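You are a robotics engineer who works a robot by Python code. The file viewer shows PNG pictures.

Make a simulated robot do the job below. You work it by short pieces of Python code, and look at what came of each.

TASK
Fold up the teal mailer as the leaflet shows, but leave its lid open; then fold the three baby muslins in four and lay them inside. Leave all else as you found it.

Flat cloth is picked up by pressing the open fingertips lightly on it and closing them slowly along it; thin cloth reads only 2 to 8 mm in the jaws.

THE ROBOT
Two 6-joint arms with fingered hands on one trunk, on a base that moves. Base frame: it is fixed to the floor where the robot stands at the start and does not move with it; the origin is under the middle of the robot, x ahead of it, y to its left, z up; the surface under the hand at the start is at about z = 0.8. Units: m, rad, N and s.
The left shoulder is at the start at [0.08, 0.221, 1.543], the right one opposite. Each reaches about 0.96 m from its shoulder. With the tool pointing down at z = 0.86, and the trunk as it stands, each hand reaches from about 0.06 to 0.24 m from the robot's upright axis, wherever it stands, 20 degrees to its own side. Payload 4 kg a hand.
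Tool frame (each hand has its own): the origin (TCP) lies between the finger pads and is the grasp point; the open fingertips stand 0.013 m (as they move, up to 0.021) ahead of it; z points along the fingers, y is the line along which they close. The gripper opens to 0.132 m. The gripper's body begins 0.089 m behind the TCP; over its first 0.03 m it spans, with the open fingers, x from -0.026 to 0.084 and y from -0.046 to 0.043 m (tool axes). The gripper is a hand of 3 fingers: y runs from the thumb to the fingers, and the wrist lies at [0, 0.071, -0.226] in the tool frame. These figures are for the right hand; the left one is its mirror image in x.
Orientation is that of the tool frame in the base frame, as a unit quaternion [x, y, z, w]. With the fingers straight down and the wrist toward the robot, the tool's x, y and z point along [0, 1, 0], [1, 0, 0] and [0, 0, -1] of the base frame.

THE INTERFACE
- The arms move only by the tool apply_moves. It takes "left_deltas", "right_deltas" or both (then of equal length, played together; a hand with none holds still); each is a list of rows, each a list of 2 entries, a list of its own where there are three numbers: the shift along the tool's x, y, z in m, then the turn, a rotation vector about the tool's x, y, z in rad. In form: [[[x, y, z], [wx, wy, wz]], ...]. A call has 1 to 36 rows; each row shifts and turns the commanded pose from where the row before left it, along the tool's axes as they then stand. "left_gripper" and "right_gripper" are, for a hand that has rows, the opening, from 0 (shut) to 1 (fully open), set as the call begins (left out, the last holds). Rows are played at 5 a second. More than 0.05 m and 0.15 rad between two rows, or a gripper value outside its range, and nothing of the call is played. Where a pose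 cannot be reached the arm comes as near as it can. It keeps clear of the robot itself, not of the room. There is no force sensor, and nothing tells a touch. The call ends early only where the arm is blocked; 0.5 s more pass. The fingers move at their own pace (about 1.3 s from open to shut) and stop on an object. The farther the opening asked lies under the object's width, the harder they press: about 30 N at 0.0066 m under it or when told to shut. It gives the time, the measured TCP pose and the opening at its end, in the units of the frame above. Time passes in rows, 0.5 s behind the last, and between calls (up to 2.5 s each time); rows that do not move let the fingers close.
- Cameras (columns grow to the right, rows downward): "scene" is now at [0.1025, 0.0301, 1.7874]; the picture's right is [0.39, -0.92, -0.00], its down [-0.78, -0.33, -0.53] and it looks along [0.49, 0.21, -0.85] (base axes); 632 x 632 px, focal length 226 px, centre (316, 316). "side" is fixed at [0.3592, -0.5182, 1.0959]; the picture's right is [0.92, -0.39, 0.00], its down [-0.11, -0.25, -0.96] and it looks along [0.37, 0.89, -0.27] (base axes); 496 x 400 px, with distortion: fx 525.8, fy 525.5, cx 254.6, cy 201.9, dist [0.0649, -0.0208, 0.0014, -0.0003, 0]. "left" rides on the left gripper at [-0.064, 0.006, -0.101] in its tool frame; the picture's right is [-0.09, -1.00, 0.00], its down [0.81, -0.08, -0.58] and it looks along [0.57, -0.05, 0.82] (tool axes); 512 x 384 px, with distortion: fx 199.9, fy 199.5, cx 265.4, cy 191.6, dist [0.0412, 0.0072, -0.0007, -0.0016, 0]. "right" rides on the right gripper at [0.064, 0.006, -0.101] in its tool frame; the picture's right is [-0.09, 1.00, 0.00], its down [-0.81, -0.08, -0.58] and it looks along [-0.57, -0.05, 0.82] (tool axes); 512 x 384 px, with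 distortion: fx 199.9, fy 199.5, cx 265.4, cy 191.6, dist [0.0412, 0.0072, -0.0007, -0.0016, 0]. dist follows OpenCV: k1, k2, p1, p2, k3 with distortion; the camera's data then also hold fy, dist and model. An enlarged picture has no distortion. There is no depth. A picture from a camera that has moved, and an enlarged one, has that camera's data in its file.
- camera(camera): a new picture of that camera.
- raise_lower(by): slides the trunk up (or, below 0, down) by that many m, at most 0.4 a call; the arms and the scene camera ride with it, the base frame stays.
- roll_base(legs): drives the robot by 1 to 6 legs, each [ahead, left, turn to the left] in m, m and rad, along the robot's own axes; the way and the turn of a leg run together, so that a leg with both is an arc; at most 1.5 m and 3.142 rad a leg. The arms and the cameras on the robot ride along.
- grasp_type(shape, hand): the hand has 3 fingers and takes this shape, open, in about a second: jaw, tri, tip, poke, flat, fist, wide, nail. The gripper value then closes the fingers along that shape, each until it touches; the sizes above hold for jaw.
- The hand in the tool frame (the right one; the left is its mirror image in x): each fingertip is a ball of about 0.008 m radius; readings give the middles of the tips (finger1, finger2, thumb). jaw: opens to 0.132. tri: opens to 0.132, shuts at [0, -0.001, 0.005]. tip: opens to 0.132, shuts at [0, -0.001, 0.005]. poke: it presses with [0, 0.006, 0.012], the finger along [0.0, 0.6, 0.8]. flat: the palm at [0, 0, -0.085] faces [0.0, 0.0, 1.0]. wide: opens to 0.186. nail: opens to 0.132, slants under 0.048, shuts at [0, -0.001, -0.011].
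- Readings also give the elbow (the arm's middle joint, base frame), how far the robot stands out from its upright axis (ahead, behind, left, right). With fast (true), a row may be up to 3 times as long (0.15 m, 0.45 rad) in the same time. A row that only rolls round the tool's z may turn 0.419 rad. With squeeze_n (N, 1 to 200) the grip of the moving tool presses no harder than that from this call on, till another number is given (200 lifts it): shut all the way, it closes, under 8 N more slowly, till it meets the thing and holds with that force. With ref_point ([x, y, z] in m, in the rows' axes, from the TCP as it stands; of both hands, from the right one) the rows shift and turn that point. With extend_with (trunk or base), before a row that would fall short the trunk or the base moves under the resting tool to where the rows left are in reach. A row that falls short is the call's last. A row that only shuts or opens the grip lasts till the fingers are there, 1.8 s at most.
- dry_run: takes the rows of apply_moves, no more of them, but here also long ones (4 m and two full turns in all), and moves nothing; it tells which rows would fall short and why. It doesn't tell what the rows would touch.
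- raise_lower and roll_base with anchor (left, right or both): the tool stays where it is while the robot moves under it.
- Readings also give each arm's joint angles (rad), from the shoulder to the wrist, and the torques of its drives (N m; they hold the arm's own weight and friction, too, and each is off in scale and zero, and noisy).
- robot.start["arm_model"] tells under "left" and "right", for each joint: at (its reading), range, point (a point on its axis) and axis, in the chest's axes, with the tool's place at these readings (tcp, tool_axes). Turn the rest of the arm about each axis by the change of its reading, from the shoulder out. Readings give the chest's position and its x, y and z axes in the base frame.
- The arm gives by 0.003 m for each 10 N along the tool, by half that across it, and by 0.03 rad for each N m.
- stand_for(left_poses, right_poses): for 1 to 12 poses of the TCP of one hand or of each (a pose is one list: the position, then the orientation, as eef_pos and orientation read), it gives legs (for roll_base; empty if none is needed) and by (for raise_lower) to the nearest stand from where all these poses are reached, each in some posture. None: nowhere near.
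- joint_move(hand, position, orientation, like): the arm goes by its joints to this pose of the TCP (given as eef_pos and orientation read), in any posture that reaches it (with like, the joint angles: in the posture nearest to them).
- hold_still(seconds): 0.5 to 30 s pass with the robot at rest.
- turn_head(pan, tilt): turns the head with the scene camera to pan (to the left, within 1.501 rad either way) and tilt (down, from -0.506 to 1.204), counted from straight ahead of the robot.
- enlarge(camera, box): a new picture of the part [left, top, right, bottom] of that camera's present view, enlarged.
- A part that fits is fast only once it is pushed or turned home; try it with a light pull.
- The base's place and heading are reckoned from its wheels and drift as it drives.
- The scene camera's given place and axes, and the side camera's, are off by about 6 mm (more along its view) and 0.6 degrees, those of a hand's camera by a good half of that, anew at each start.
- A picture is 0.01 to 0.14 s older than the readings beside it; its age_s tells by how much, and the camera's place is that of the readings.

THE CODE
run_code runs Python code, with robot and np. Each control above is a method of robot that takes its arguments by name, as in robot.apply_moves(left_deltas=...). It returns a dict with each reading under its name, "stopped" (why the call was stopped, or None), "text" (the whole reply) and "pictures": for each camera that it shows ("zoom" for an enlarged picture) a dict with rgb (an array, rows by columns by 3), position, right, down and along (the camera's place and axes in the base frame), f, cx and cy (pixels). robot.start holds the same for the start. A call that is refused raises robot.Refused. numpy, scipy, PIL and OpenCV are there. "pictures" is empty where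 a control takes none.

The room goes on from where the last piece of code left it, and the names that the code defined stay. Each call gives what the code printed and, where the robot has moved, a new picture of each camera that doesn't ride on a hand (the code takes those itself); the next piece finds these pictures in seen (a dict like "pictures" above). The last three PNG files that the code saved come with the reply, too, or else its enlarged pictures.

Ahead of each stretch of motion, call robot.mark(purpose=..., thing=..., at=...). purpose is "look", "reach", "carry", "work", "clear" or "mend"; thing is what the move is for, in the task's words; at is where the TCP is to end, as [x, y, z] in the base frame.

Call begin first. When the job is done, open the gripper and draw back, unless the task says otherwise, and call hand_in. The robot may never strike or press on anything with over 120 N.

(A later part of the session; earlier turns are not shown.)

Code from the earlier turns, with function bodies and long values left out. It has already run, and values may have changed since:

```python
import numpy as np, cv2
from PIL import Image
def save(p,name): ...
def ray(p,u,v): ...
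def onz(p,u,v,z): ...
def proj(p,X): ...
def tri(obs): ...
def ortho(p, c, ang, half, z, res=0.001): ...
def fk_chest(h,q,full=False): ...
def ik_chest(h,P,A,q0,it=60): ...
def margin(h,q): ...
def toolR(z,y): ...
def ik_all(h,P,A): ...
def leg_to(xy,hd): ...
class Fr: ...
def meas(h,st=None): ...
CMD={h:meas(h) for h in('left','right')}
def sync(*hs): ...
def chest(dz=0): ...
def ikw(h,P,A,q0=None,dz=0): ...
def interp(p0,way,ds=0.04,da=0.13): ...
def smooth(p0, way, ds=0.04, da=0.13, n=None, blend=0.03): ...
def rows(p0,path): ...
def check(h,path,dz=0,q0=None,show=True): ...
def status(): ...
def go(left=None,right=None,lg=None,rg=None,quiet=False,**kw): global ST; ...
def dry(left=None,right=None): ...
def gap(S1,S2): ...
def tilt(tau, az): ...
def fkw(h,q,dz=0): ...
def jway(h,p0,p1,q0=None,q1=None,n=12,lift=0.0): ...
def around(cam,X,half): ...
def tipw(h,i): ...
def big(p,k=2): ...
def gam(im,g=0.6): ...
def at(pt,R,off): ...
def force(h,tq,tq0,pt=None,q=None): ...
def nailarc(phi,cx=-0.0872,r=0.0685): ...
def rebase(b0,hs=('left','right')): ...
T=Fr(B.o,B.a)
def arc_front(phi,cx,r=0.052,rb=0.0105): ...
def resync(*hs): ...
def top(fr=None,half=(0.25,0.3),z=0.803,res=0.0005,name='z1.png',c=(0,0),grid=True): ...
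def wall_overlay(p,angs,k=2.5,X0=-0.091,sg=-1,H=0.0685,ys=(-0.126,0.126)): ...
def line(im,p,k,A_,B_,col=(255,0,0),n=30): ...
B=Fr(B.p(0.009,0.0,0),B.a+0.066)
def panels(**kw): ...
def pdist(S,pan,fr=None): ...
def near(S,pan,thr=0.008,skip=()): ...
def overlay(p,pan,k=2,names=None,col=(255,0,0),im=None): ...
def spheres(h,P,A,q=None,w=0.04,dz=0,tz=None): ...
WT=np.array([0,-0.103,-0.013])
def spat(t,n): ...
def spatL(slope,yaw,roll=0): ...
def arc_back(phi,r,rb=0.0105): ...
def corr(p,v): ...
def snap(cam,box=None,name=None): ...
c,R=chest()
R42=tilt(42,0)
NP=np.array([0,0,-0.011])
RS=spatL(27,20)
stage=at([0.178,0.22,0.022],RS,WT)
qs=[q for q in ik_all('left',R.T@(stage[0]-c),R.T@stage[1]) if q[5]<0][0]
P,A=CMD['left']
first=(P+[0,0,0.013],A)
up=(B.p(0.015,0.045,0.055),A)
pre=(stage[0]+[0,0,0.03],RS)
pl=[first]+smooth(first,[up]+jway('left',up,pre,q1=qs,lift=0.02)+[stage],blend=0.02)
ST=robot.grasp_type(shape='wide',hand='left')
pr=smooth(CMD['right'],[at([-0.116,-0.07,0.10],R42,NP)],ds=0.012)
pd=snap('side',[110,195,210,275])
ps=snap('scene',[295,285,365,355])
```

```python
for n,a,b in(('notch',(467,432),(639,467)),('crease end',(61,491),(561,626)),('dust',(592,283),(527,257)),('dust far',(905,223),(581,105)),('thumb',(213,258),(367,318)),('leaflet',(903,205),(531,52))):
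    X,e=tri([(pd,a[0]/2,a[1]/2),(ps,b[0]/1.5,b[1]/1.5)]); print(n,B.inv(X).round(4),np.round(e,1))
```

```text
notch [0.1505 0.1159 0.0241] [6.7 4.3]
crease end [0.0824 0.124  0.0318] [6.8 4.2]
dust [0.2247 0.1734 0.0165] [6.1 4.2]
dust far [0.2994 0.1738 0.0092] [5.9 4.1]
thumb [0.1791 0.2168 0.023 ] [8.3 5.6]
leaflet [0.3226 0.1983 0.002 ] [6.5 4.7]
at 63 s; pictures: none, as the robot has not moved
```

```python
WT=np.array([0,-0.1008,-0.0134])
RS2=spatL(25,10)
way=[at([0.172,0.19,0.012],spatL(26,17),WT),at([0.165,0.103,0.0115],RS2,WT)]
pl=[CMD['left']]+smooth(CMD['left'],way,ds=0.02,blend=0.012); ql=check('left',pl)
pr=smooth(CMD['right'],[at([-0.113,-0.07,0.123],R42,NP)],ds=0.012); check('right',pr)
print([near(spheres('left',*a,q,0.184),{},0.02) if False else round(float((spheres('left',*a,q,0.184)@[0,0,1,-1]).min()-0.8),4) for a,q in zip(pl,ql)])
robot.mark(purpose='reach',thing='teal mailer: under the back wall',at=pl[-1][0].tolist())
go(pl,pr)
snap('side',[110,195,230,290],'z1.png'); snap('scene',[295,285,385,375],'z2.png');
```

```text
left rows 9 err 0.0000 margin 0.61 jump 0.03 q end [ 0.27  0.42  0.73  1.2  -1.34 -0.46]
right rows 3 err 0.0000 margin 0.15 jump 0.04 q end [-0.57 -0.35  2.24 -0.02 -1.86  0.48]
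[0.0144, 0.0116, 0.0061, 0.0033, 0.0032, 0.0031, 0.003, 0.0029, 0.0028]
left tcp [0.2384 0.169  0.043 ] off mm [1.9 0.7 0.6] rot [ 0.003 -0.01  -0.001] w 0.186
   tips [[0.2896, 0.2451, 0.0929], [0.2902, 0.256, 0.0712], [0.1671, 0.1039, 0.0112]] tool [[-0.0117, 0.1029, -0.0133], [0.0125, 0.1035, -0.0133], [0.0, -0.1008, -0.0134]]
   q [0.269, 0.408, 0.0, 0.763, 1.196, -1.346, -0.459] tq [-4.02, 13.46, 0.11, 5.15, 0.94, -1.9, -0.34]
right tcp [-0.1085 -0.0708  0.1151] off mm [-2.9 -0.8  0.3] rot [-0.003  0.003  0.   ] w 0.0009
   tips [[-0.1086, -0.0592, 0.128], [-0.1097, -0.0825, 0.1291], [-0.1241, -0.0702, 0.1187]] tool [[0.0116, 0.0086, -0.0097], [-0.0117, 0.0084, -0.0112], [0.0006, -0.0092, -0.0131]]
   q [-0.583, -0.37, 0.0, 2.258, -0.019, -1.862, 0.485] tq [-1.46, 6.51, -1.44, 7.8, 0.32, 1.9, -0.56]
t 65.0 stopped None chest [-0.009, -0.1184, 1.4231] [-0.0132, -0.1245, 0.369]
at 65 s; pictures: scene, side, z1.png, z2.png
```

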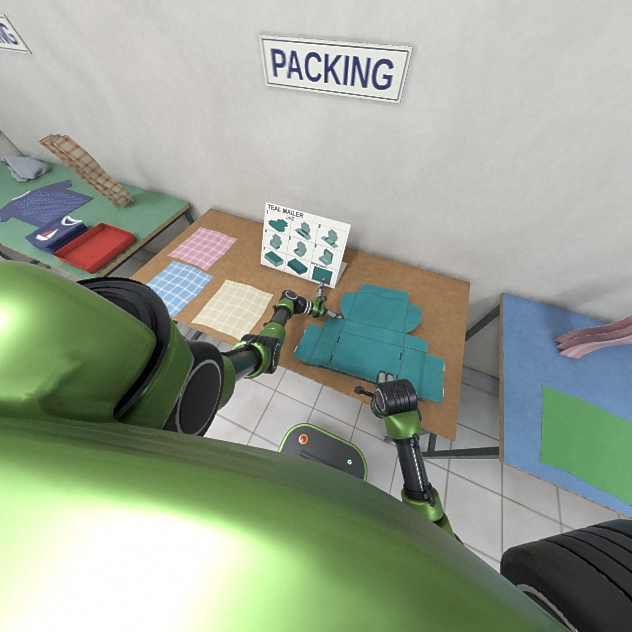

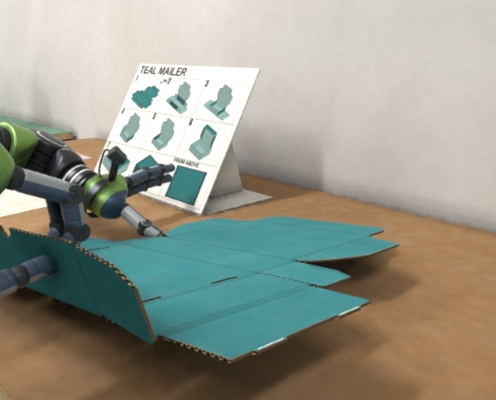

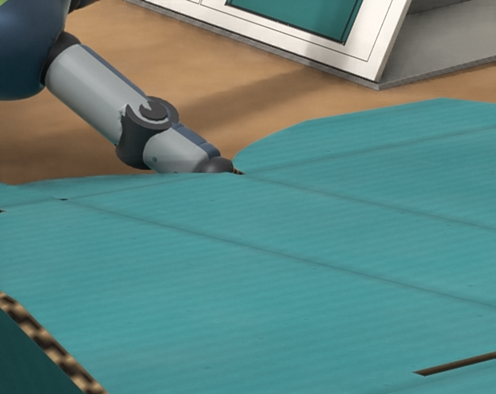

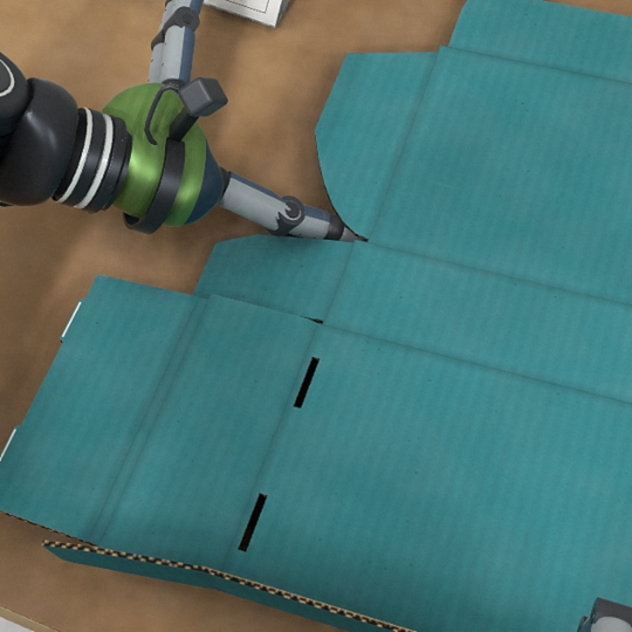

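```python
pd=snap('side',[110,200,200,272]); Image.fromarray(gam(big(pd,2),0.8)).save('z1.png')
ps=snap('scene',[310,298,360,348]); Image.fromarray(gam(big(ps,1.6),0.8)).save('z2.png')
pL=snap('left'); Image.fromarray(gam(big(pL,2),0.8)).save('z3.png')
print(force('left',ST['left_joint torques'],[-0.6,16.2,0.2,6.0,0.85,-0.2,-0.3],tipw('left',2)),force('right',ST['right_joint torques'],[-1.0,3.3,-1.5,7.4,-0.2,0.2,-0.05]))
```

```text
[-4.4732 -4.8934  1.2012] [ 6.8843  5.044  -2.1273]
at 65 s; pictures: z1.png, z2.png, z3.png
```

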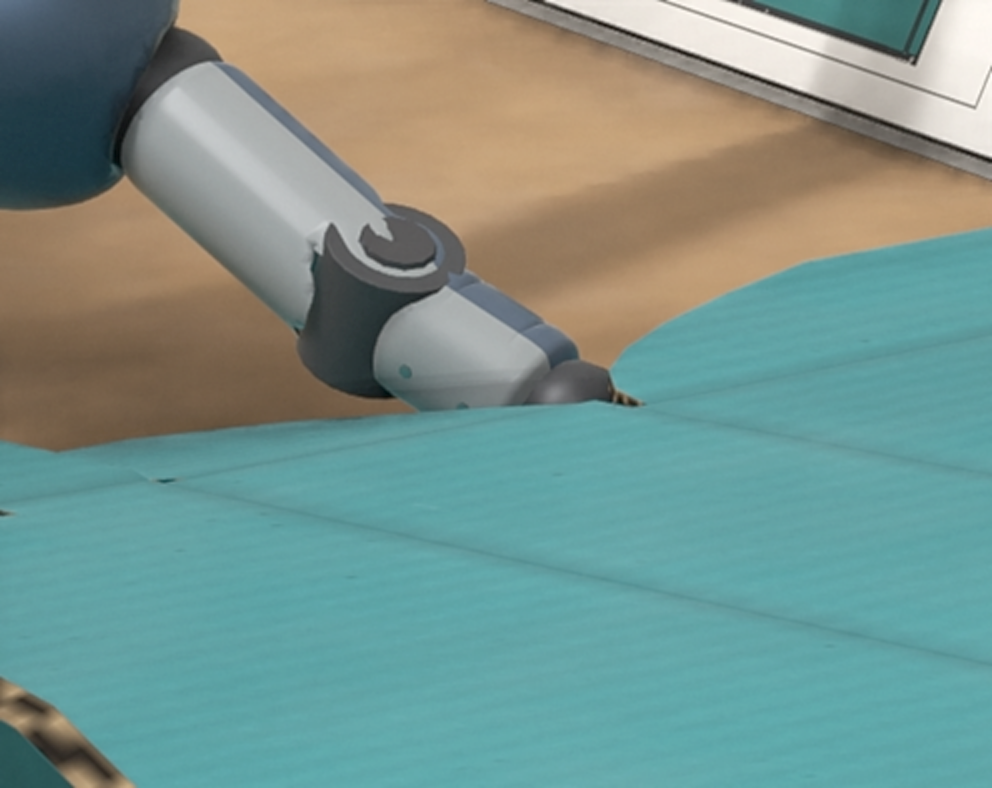

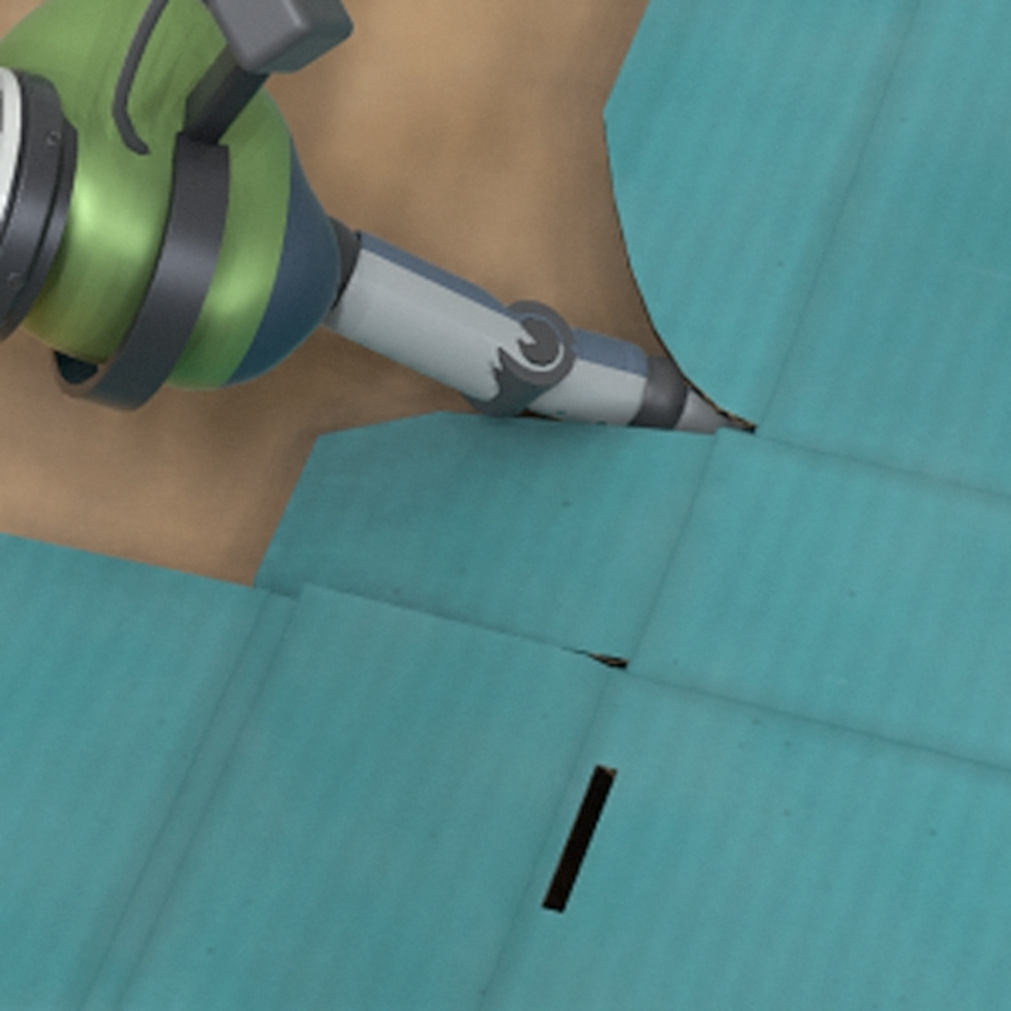

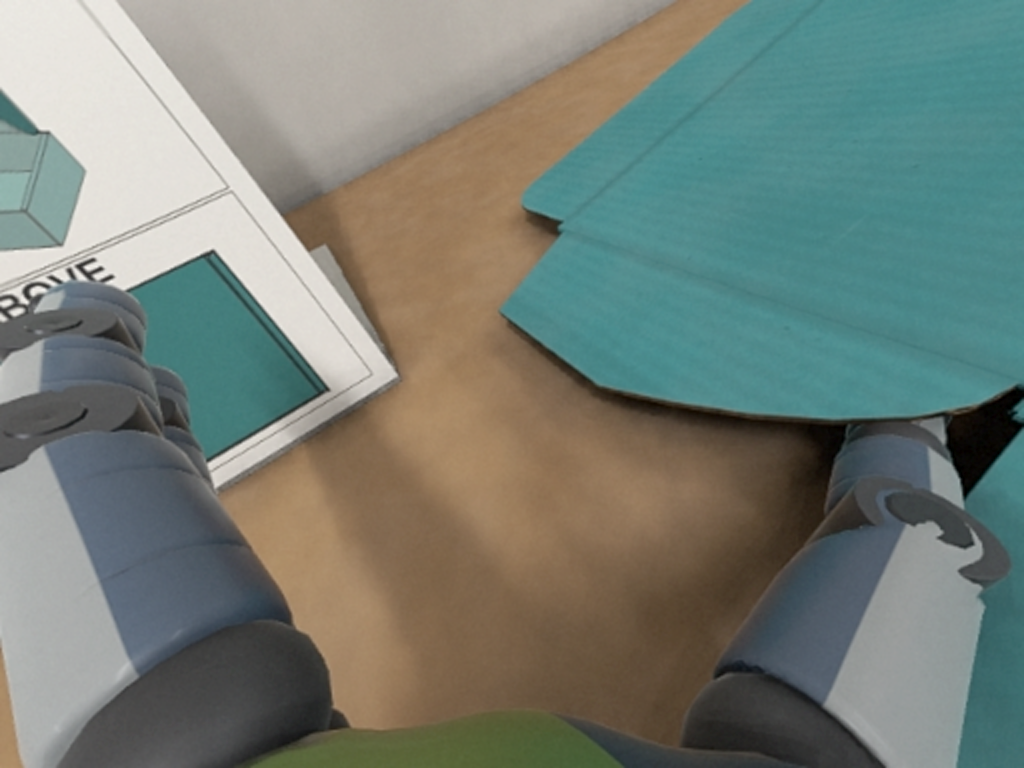

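```python
for n,a,b in(('notch',(643,404),(757,430)),('crease end',(175,481),(628,666)),('dust',(805,264),(604,113))):
    X,e=tri([(pd,a[0]/2,a[1]/2),(ps,b[0]/1.6,b[1]/1.6)]); print(n,B.inv(X).round(4),np.round(e,1))
RS3=spatL(26,3)
pl=smooth(CMD['left'],[at([0.174,0.107,0.012],RS3,WT)],n=4); ql=check('left',pl)
pr=[CMD['right']]*2+smooth(CMD['right'],[at([-0.110,-0.07,0.048],R42,NP)],ds=0.015)
robot.mark(purpose='mend',thing='teal mailer: free the ear, set the blank down on the thumb',at=pl[-1][0].tolist())
go(pl,pr)
print(force('left',ST['left_joint torques'],[-0.6,17.2,0.2,6.0,0.85,-0.2,-0.3],tipw('left',2)),force('right',ST['right_joint torques'],[-1.0,2.5,-1.5,7.2,-0.2,0.2,-0.05]))
pd=snap('side',[110,200,200,272]); Image.fromarray(gam(big(pd,1.5),0.8)).save('z1.png')
ps=snap('scene',[280,270,450,440]); Image.fromarray(overlay(ps,panels(b=15),2)).save('z2.png')
```

```text
notch [0.1541 0.0939 0.0317] [6.8 5.6]
crease end [0.0865 0.1056 0.037 ] [9.1 7.1]
dust [0.2323 0.1475 0.0201] [8.1 7. ]
left rows 4 err 0.0000 margin 0.25 jump 0.15 q end [ 0.27  0.68  0.29  1.17 -1.36 -0.63]
left tcp [0.2545 0.165  0.0412] off mm [1.4 0.6 1.2] rot [-0.002 -0.007 -0.007] w 0.1848
   tips [[0.3159, 0.2348, 0.0888], [0.3165, 0.2458, 0.0672], [0.1731, 0.1072, 0.0122]] tool [[-0.0117, 0.1029, -0.0133], [0.0125, 0.1035, -0.0133], [0.0001, -0.103, -0.0143]]
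   q [0.271, 0.627, 0.0, 0.4, 1.155, -1.389, -0.583] tq [-3.27, 16.67, 0.04, 4.17, 0.64, -1.6, -0.26]
right tcp [-0.1056 -0.0706  0.0396] off mm [-3.  -0.6 -0.2] rot [ 0.001  0.002 -0.001] w 0.0
   tips [[-0.107, -0.0583, 0.0538], [-0.1075, -0.0832, 0.0522], [-0.1199, -0.0699, 0.0437]] tool [[0.0123, 0.0084, -0.0115], [-0.0126, 0.007, -0.0107], [0.0007, -0.0079, -0.0126]]
   q [-0.578, -0.384, 0.0, 2.047, -0.016, -1.632, 0.487] tq [-0.88, 5.87, -1.36, 7.87, 0.11, 1.46, -0.62]
t 67.5 stopped None chest [-0.0088, -0.1184, 1.4231] [-0.0132, -0.1245, 0.369]
[-3.9611 -3.3944  1.2372] [ 5.9475  4.1018 -2.3074]
at 68 s; pictures: scene, side, z1.png, z2.png
```

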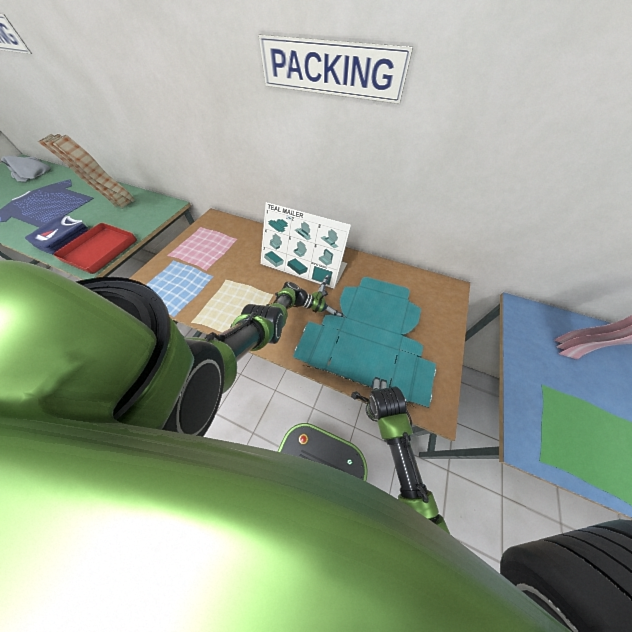

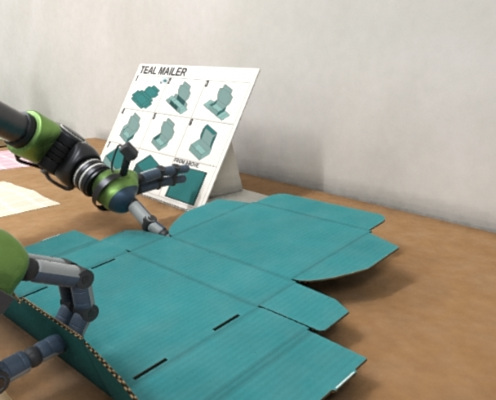

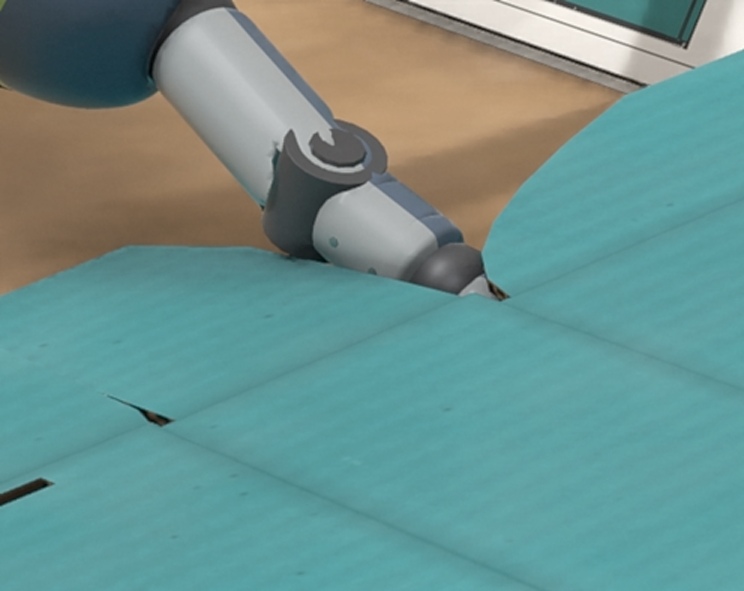

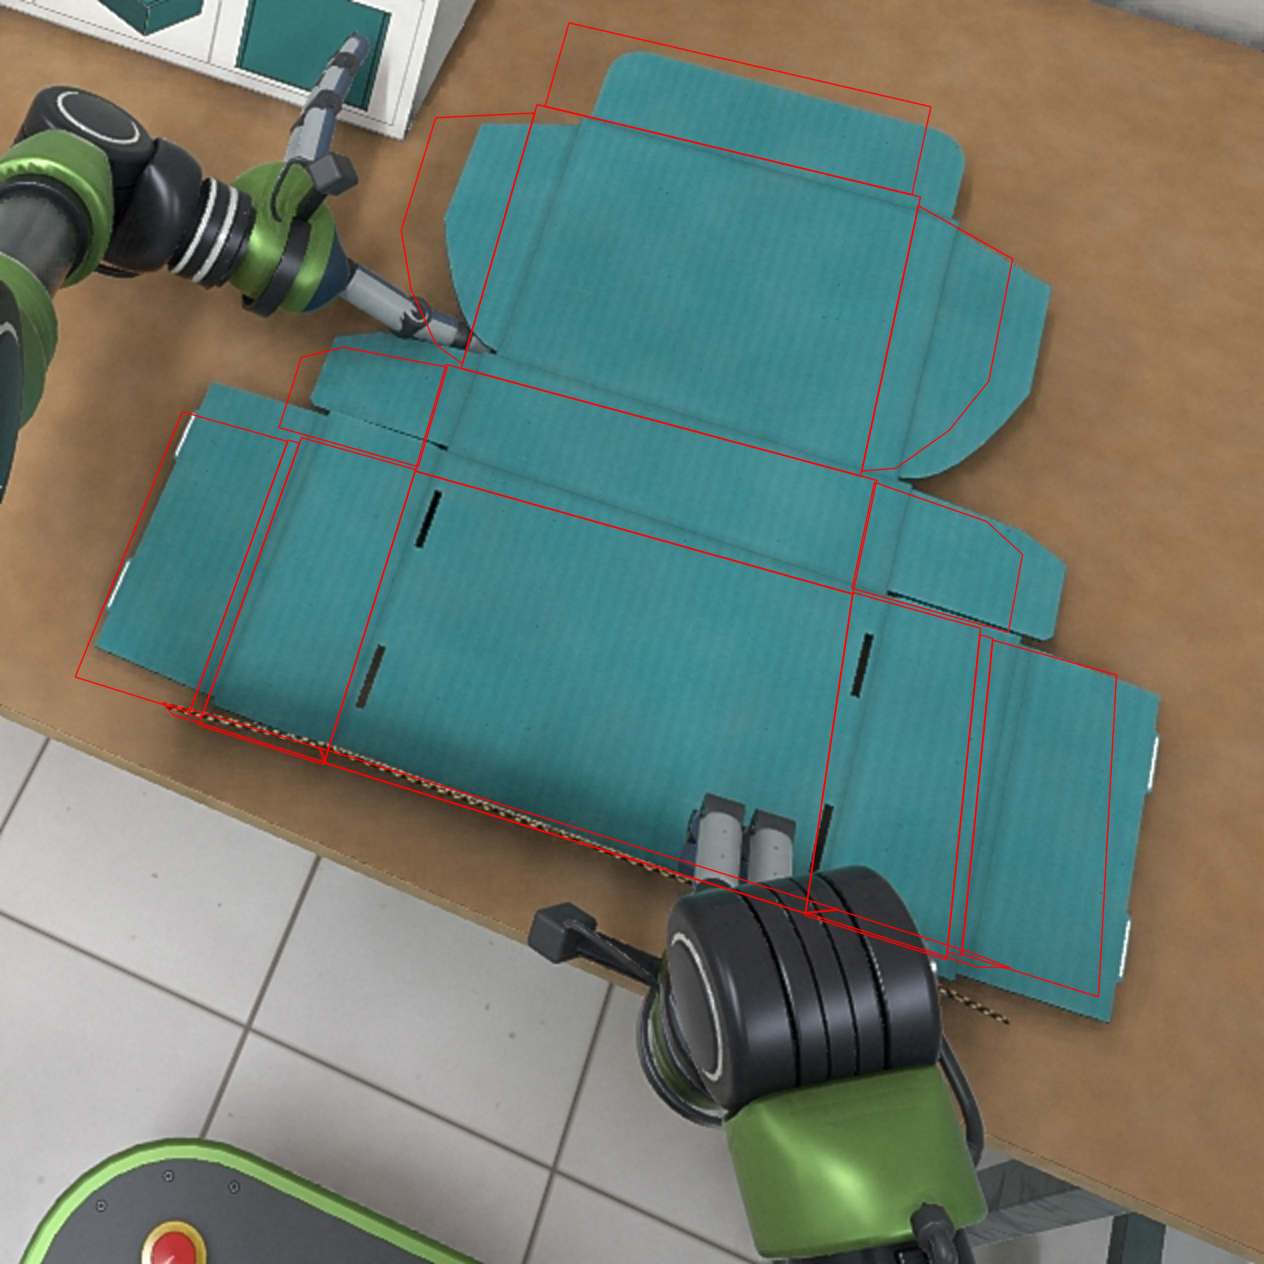

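```python
pr=smooth(CMD['right'],[at([-0.124,-0.058,0.047],R42,NP)],n=4)
robot.mark(purpose='mend',thing='teal mailer: draw it onto the left thumb',at=pr[-1][0].tolist())
go(None,pr)
print(force('left',ST['left_joint torques'],[-0.6,18.2,0.2,5.3,0.75,-0.2,-0.3],tipw('left',2)),force('right',ST['right_joint torques'],[-1.0,2.0,-1.5,7.2,-0.2,0.2,-0.05]))
pd=snap('side',[110,200,200,272]); Image.fromarray(gam(big(pd,2),0.8)).save('z1.png')
ps=snap('scene',[310,295,360,345]); Image.fromarray(gam(big(ps,1.6),0.8)).save('z2.png')
pL=snap('left'); Image.fromarray(gam(big(pL,2),0.8)).save('z3.png')
```

```text
left tcp [0.2538 0.1644 0.0406] off mm [0.7 0.  0.6] rot [-0.003 -0.003 -0.006] w 0.186
   tips [[0.3153, 0.2344, 0.0879], [0.3158, 0.2453, 0.0663], [0.1706, 0.1069, 0.0124]] tool [[-0.0117, 0.1029, -0.0133], [0.0125, 0.1035, -0.0133], [-0.0002, -0.1038, -0.0159]]
   q [0.271, 0.625, 0.0, 0.401, 1.155, -1.389, -0.581] tq [-2.24, 17.84, 0.09, 4.57, 0.75, -1.02, -0.34]
right tcp [-0.1182 -0.0587  0.0392] off mm [-1.6 -0.7  0.4] rot [ 0.001 -0.003 -0.002] w 0.0
   tips [[-0.1197, -0.0464, 0.0534], [-0.1215, -0.0709, 0.0516], [-0.1325, -0.058, 0.0432]] tool [[0.0123, 0.0084, -0.0115], [-0.0122, 0.0059, -0.0114], [0.0007, -0.0079, -0.0126]]
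   q [-0.649, -0.4, 0.0, 2.056, -0.019, -1.625, 0.559] tq [-1.34, 3.98, -1.67, 8.01, -0.11, 0.92, -0.37]
t 68.8 stopped None chest [-0.0089, -0.1184, 1.4231] [-0.0133, -0.1245, 0.369]
[-2.0879 -2.2219  1.0199] [2.6079 2.448  0.0288]
at 69 s; pictures: scene, side, z1.png, z2.png, z3.png
```

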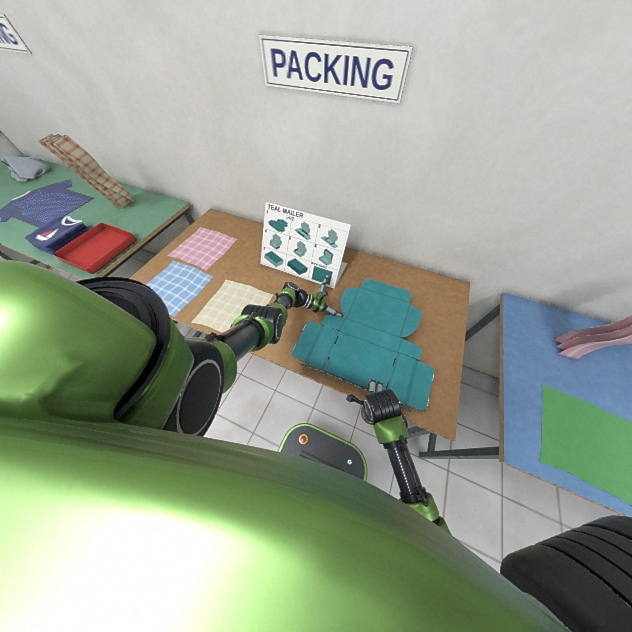

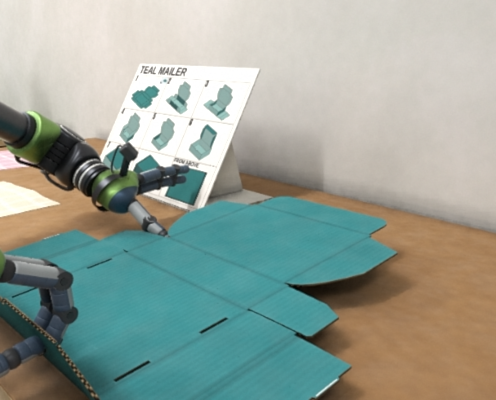

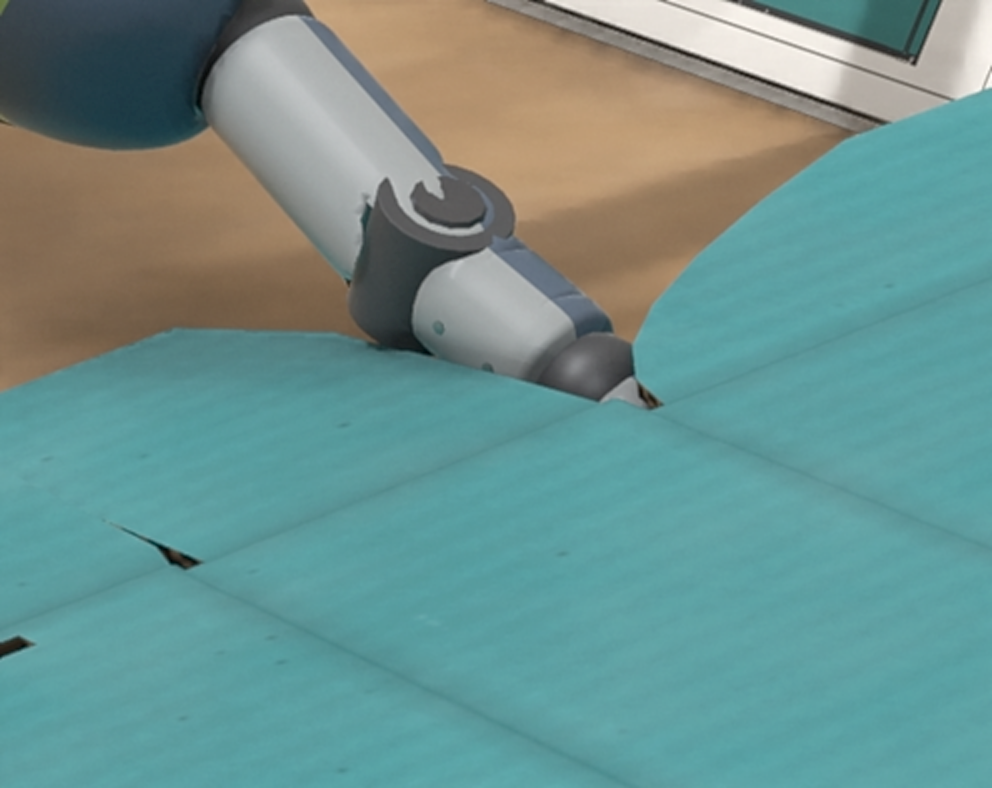

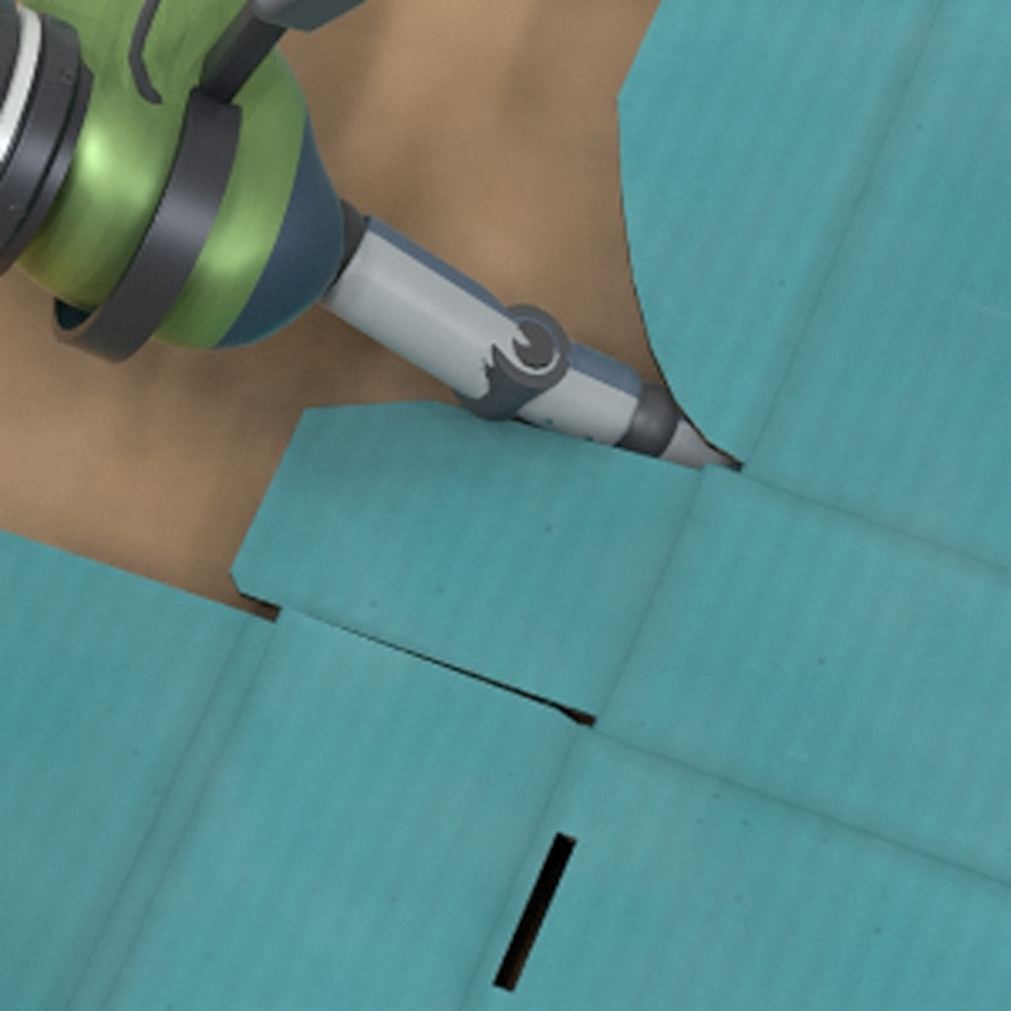

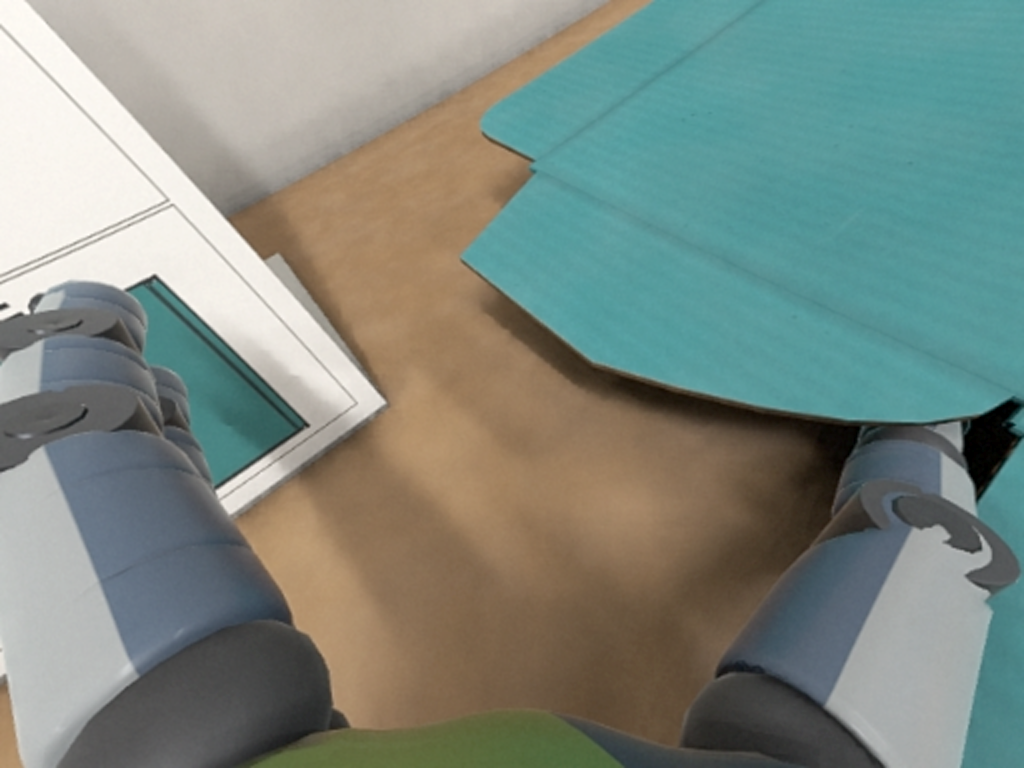

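```python
sd=snap('side'); sc=snap('scene')
LT,e=tri([(sd,259.5,68.5),(sc,350.5,223)]); LT2,e2=tri([(sd,136.5,65.5),(sc,264.5,203.5)]); LB=B.p(0.3226,0.1983,0.002)
print(T.inv(LT),e,T.inv(LT2),e2,T.inv(LB))
lu=(LT2-LT); lw=np.linalg.norm(lu); lu/=lw; lv=LT-LB; lv-=lu*(lv@lu); lh=np.linalg.norm(lv); lv/=lh
def leafgap(S):
    D=S[:,:3]-LB; a=np.clip(D@lu,0,lw); b=np.clip(D@lv,0,lh)
    return float((np.linalg.norm(D-a[:,None]*lu-b[:,None]*lv,axis=1)-S[:,3]).min())
print(lw,lh,leafgap(spheres('left',*meas('left'),None,0.186)))
Bold=B; B=Fr(Bold.p(0.0,-0.012,0),Bold.a-0.075)
def atf(fr,pt,R,off): return (fr.p(pt)-R@np.asarray(off),R)
R30=tilt(30,0)
p1=smooth(CMD['right'],[atf(Bold,[-0.116,-0.058,0.042],R30,NP)],n=3); check('right',p1)
RRh=tilt(0,-90)
u1=atf(Bold,[-0.110,-0.058,0.05],R30,NP); u2=atf(Bold,[-0.10,-0.058,0.105],tilt(36,0),NP)
p2=[p1[-1],u1]+smooth(u1,[u2],n=2); q2=check('right',p2)
hi=at([-0.015,-0.055,0.065],RRh,NP)
p3=smooth(p2[-1],jway('right',p2[-1],hi,q0=q2[-1],lift=0.02)); q3=check('right',p3,q0=q2[-1])
for a,q in zip(p2+p3,q2+q3): print(B.inv(a[0]).round(3),near(spheres('right',*a,q,0.046 if any(a is x for x in p2) else 0.02,tz=-0.011),panels(),0.02))
```

```text
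[0.2573 0.2293 0.2663] [1.80780407776471, 0.8813281904069181] [0.2488 0.6437 0.2588] [1.9613166602788132, 1.0710724590821594] [0.1051 0.2266 0.002 ]
0.41459629378041674 0.30490242154682085 0.03333500935151654
right rows 3 err 0.0000 margin 0.14 jump 0.12 q end [-0.55 -0.25  1.97  0.09 -1.87  0.56]
right rows 5 err 0.0000 margin 0.06 jump 0.24 q end [-0.57 -0.25  2.13  0.04 -1.94  0.57]
right rows 14 err 0.0000 margin 0.07 jump 0.11 q end [-0.21  0.04  1.72  0.68 -1.6   1.84]
[-0.107 -0.055  0.032] f:9(#10) table:18(#0)
[-0.101 -0.054  0.04 ] f:16(#10)
[-0.098 -0.054  0.054] f:18(#0)
[-0.093 -0.054  0.082] f:9(#0)
[-0.09  -0.053  0.096] f:14(#0)
[-0.085 -0.054  0.096] f:16(#0)
[-0.076 -0.055  0.095] f:16(#1)
[-0.067 -0.057  0.094] f:17(#2)
[-0.06  -0.058  0.093] f:18(#3)
[-0.053 -0.059  0.09 ] f:19(#3)
[-0.047 -0.061  0.087] 
[-0.042 -0.061  0.083] 
[-0.037 -0.062  0.079] 
[-0.033 -0.062  0.074] 
[-0.029 -0.061  0.069] 
[-0.025 -0.06   0.064] 
[-0.021 -0.058  0.06 ] 
[-0.017 -0.056  0.056] 
[-0.015 -0.055  0.054]
at 69 s; pictures: none, as the robot has not moved
```

```python
robot.mark(purpose='clear',thing='teal mailer: front wall',at=p2[-1][0].tolist())
go(None,p1,quiet=True)
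go(None,[p1[-1],p1[-1],u1],rg=0.42)
print(force('left',ST['left_joint torques'],[-0.6,18.2,0.2,5.3,0.75,-0.2,-0.3],tipw('left',2)))
Image.fromarray(overlay(snap('right'),panels(b=15),2)).save('z1.png')
ps=snap('scene',[280,270,450,440]); Image.fromarray(overlay(ps,panels(b=15),2)).save('z2.png')
pd=snap('side',[110,200,200,272]); Image.fromarray(gam(big(pd,1.5),0.8)).save('z3.png')
```

```text
left tcp [0.2396 0.195  0.0397] off mm [ 0.4  0.1 -0.3] rot [-0.003 -0.003 -0.001] w 0.1832
   tips [[0.2953, 0.2696, 0.0869], [0.2949, 0.2806, 0.0653], [0.1665, 0.1315, 0.0117]] tool [[-0.0117, 0.1029, -0.0133], [0.0125, 0.1035, -0.0133], [-0.0002, -0.1, -0.0121]]
   q [0.269, 0.618, 0.0, 0.412, 1.157, -1.388, -0.574] tq [-0.77, 19.42, 0.33, 6.03, 0.96, -0.45, -0.33]
right tcp [-0.1015 -0.0539  0.0406] off mm [-0.8  0.2  0.1] rot [-0.002 -0.006  0.004] w 0.0552
   tips [[-0.0749, -0.0421, 0.0631], [-0.0746, -0.0655, 0.0627], [-0.1374, -0.0538, 0.0282]] tool [[0.0116, 0.0344, -0.0059], [-0.0118, 0.0344, -0.0055], [0.0002, -0.0372, -0.0074]]
   q [-0.553, -0.251, 0.0, 1.995, 0.089, -1.888, 0.557] tq [-0.79, 5.72, -1.62, 6.58, -0.07, -0.01, -0.02]
t 72.3 stopped None chest [-0.0087, -0.1181, 1.4231] [-0.0133, -0.1245, 0.369]
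[-0.0153  0.008   1.8074]
at 72 s; pictures: scene, side, z1.png, z2.png, z3.png
```

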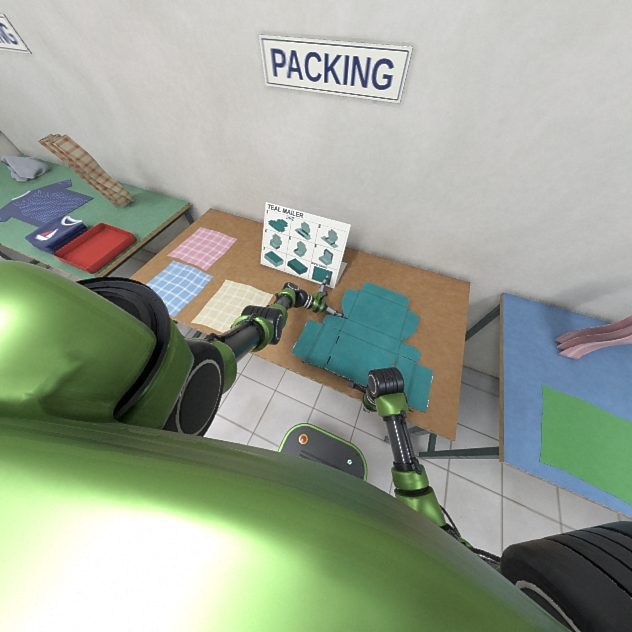

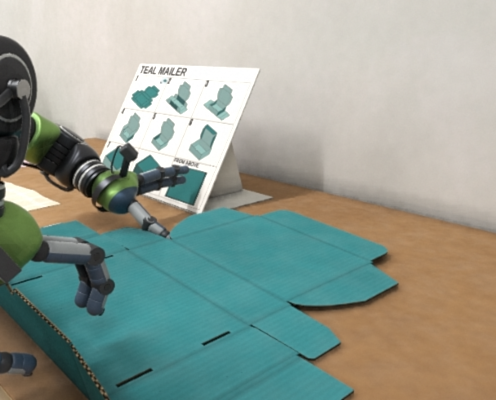

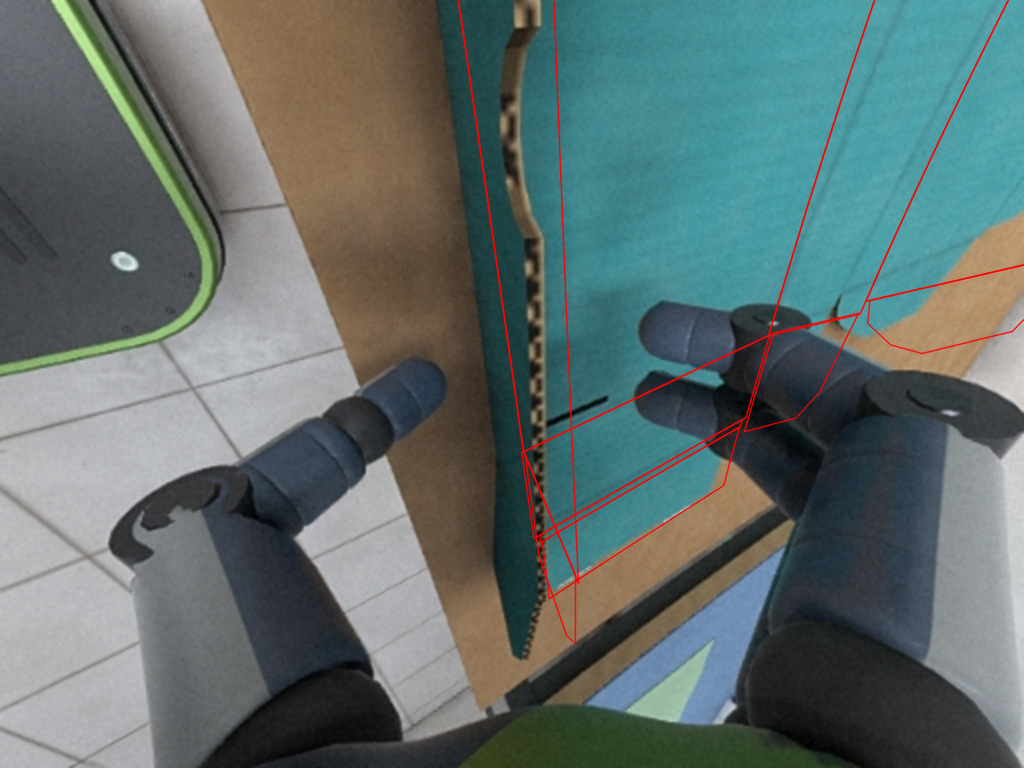

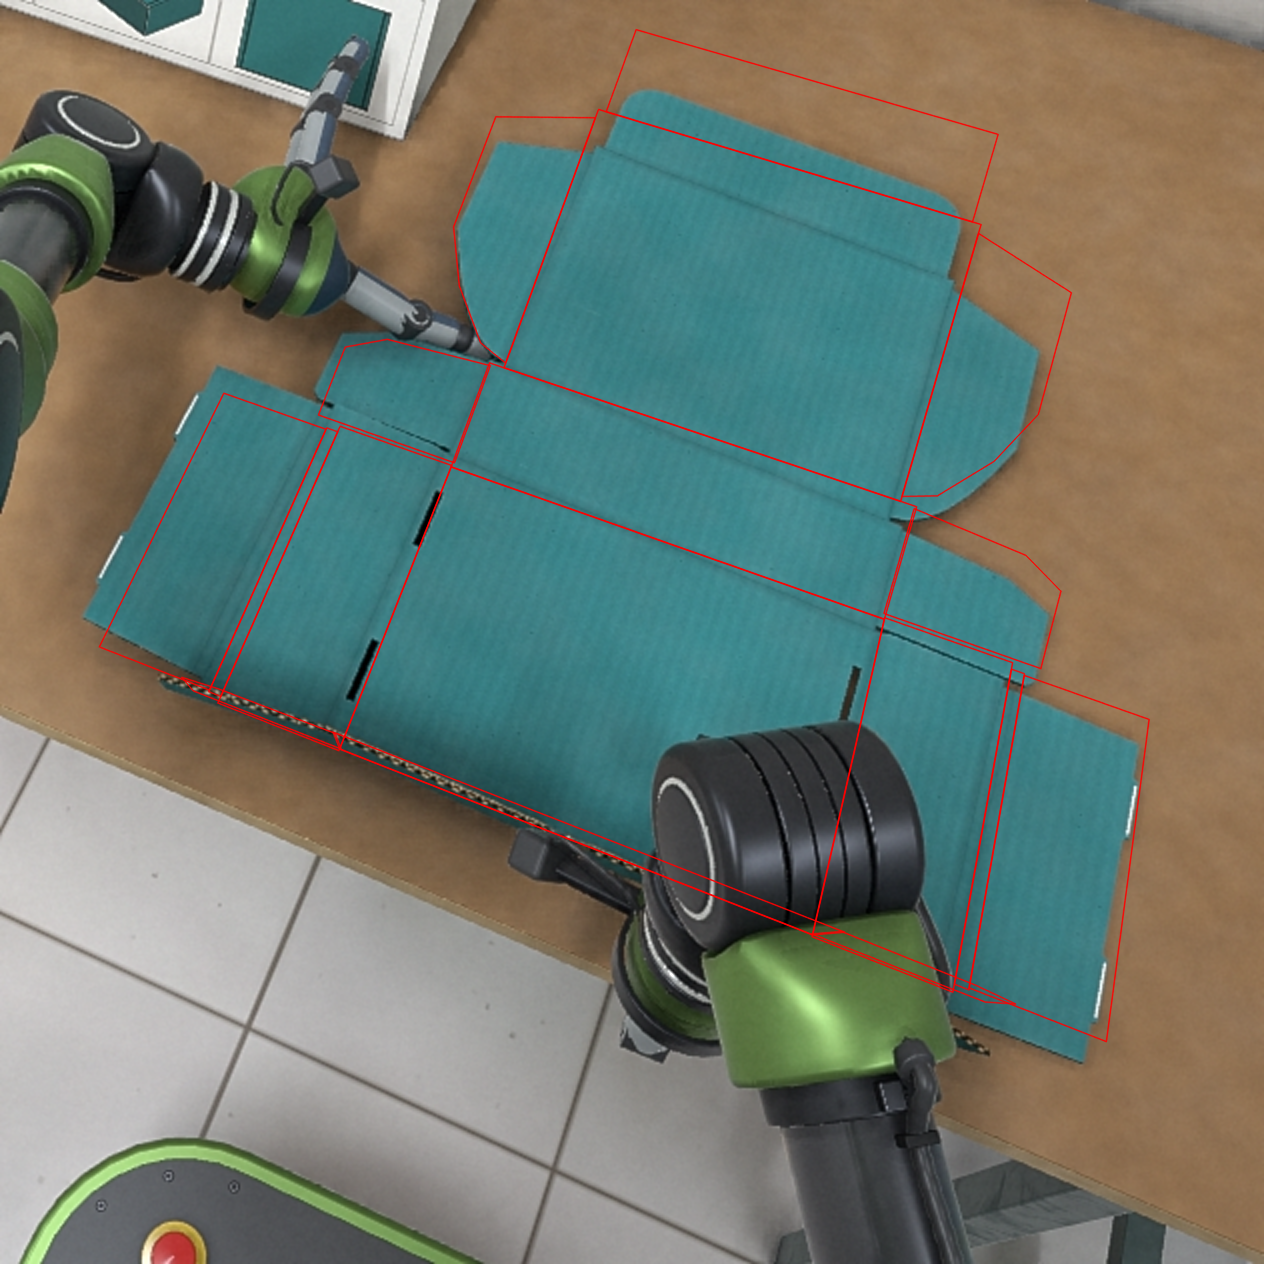

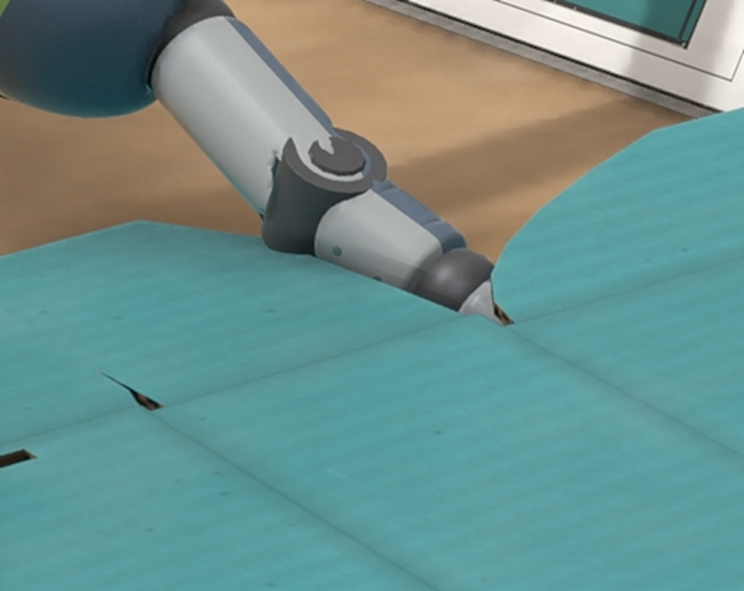

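```python
B=Fr(B.p(-0.003,0.008,0),B.a-0.025)
RRh=tilt(0,-130); JP=np.array([0,0,0.003])
u2=at([-0.098,-0.06,0.11],tilt(38,0),NP); mid=(B.p(-0.03,-0.05,0.105),tilt(8,-75))
p2=smooth(CMD['right'],[u2]+jway('right',u2,mid,lift=0.01),blend=0.015); q2=check('right',p2)
p3=smooth(p2[-1],[(B.p(-0.012,-0.045,0.065),RRh),(B.p(-0.012,-0.045,0.04),RRh)],blend=0.01); q3=check('right',p3,q0=q2[-1])
for a,q in zip(p2,q2): print(B.inv(a[0]).round(3),near(spheres('right',*a,q,0.055,tz=-0.007),panels(),0.02))
for i,(a,q) in enumerate(zip(p3,q3)): print(B.inv(a[0]).round(3),near(spheres('right',*a,q,max(0.132-0.02*i,0)),panels(),0.02))
dry(None,p2+p3)
```

```text
right rows 14 err 0.0000 margin 0.09 jump 0.11 q end [-0.33  0.07  1.86  0.58 -1.84  1.83]
right rows 9 err 0.0000 margin 0.21 jump 0.11 q end [-0.33 -0.06  1.79  0.37 -1.14  2.56]
[-0.095 -0.063  0.059] f:17(#0)
[-0.091 -0.06   0.096] f:11(#0)
[-0.082 -0.06   0.102] f:10(#0)
[-0.075 -0.06   0.103] f:10(#0)
[-0.068 -0.06   0.103] f:12(#0)
[-0.062 -0.06   0.103] f:17(#0)
[-0.056 -0.06   0.103] 
[-0.051 -0.06   0.103] 
[-0.046 -0.059  0.103] 
[-0.042 -0.058  0.102] 
[-0.038 -0.056  0.102] 
[-0.035 -0.054  0.103] 
[-0.032 -0.051  0.104] 
[-0.03  -0.05   0.105] 
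[-0.029 -0.05   0.102] 
[-0.026 -0.049  0.097] 
[-0.024 -0.048  0.092] 
[-0.022 -0.048  0.086] 
[-0.019 -0.047  0.081] 
[-0.017 -0.046  0.076] 
[-0.014 -0.046  0.07 ] 
[-0.012 -0.045  0.06 ] 
[-0.012 -0.045  0.04 ] 
every row is in reach
right fingertips at the last pose, as now bent (base frame): [[0.438, -0.035, 0.846], [0.416, -0.027, 0.846], [0.45, 0.037, 0.847]]
at 72 s; pictures: scene, side
```

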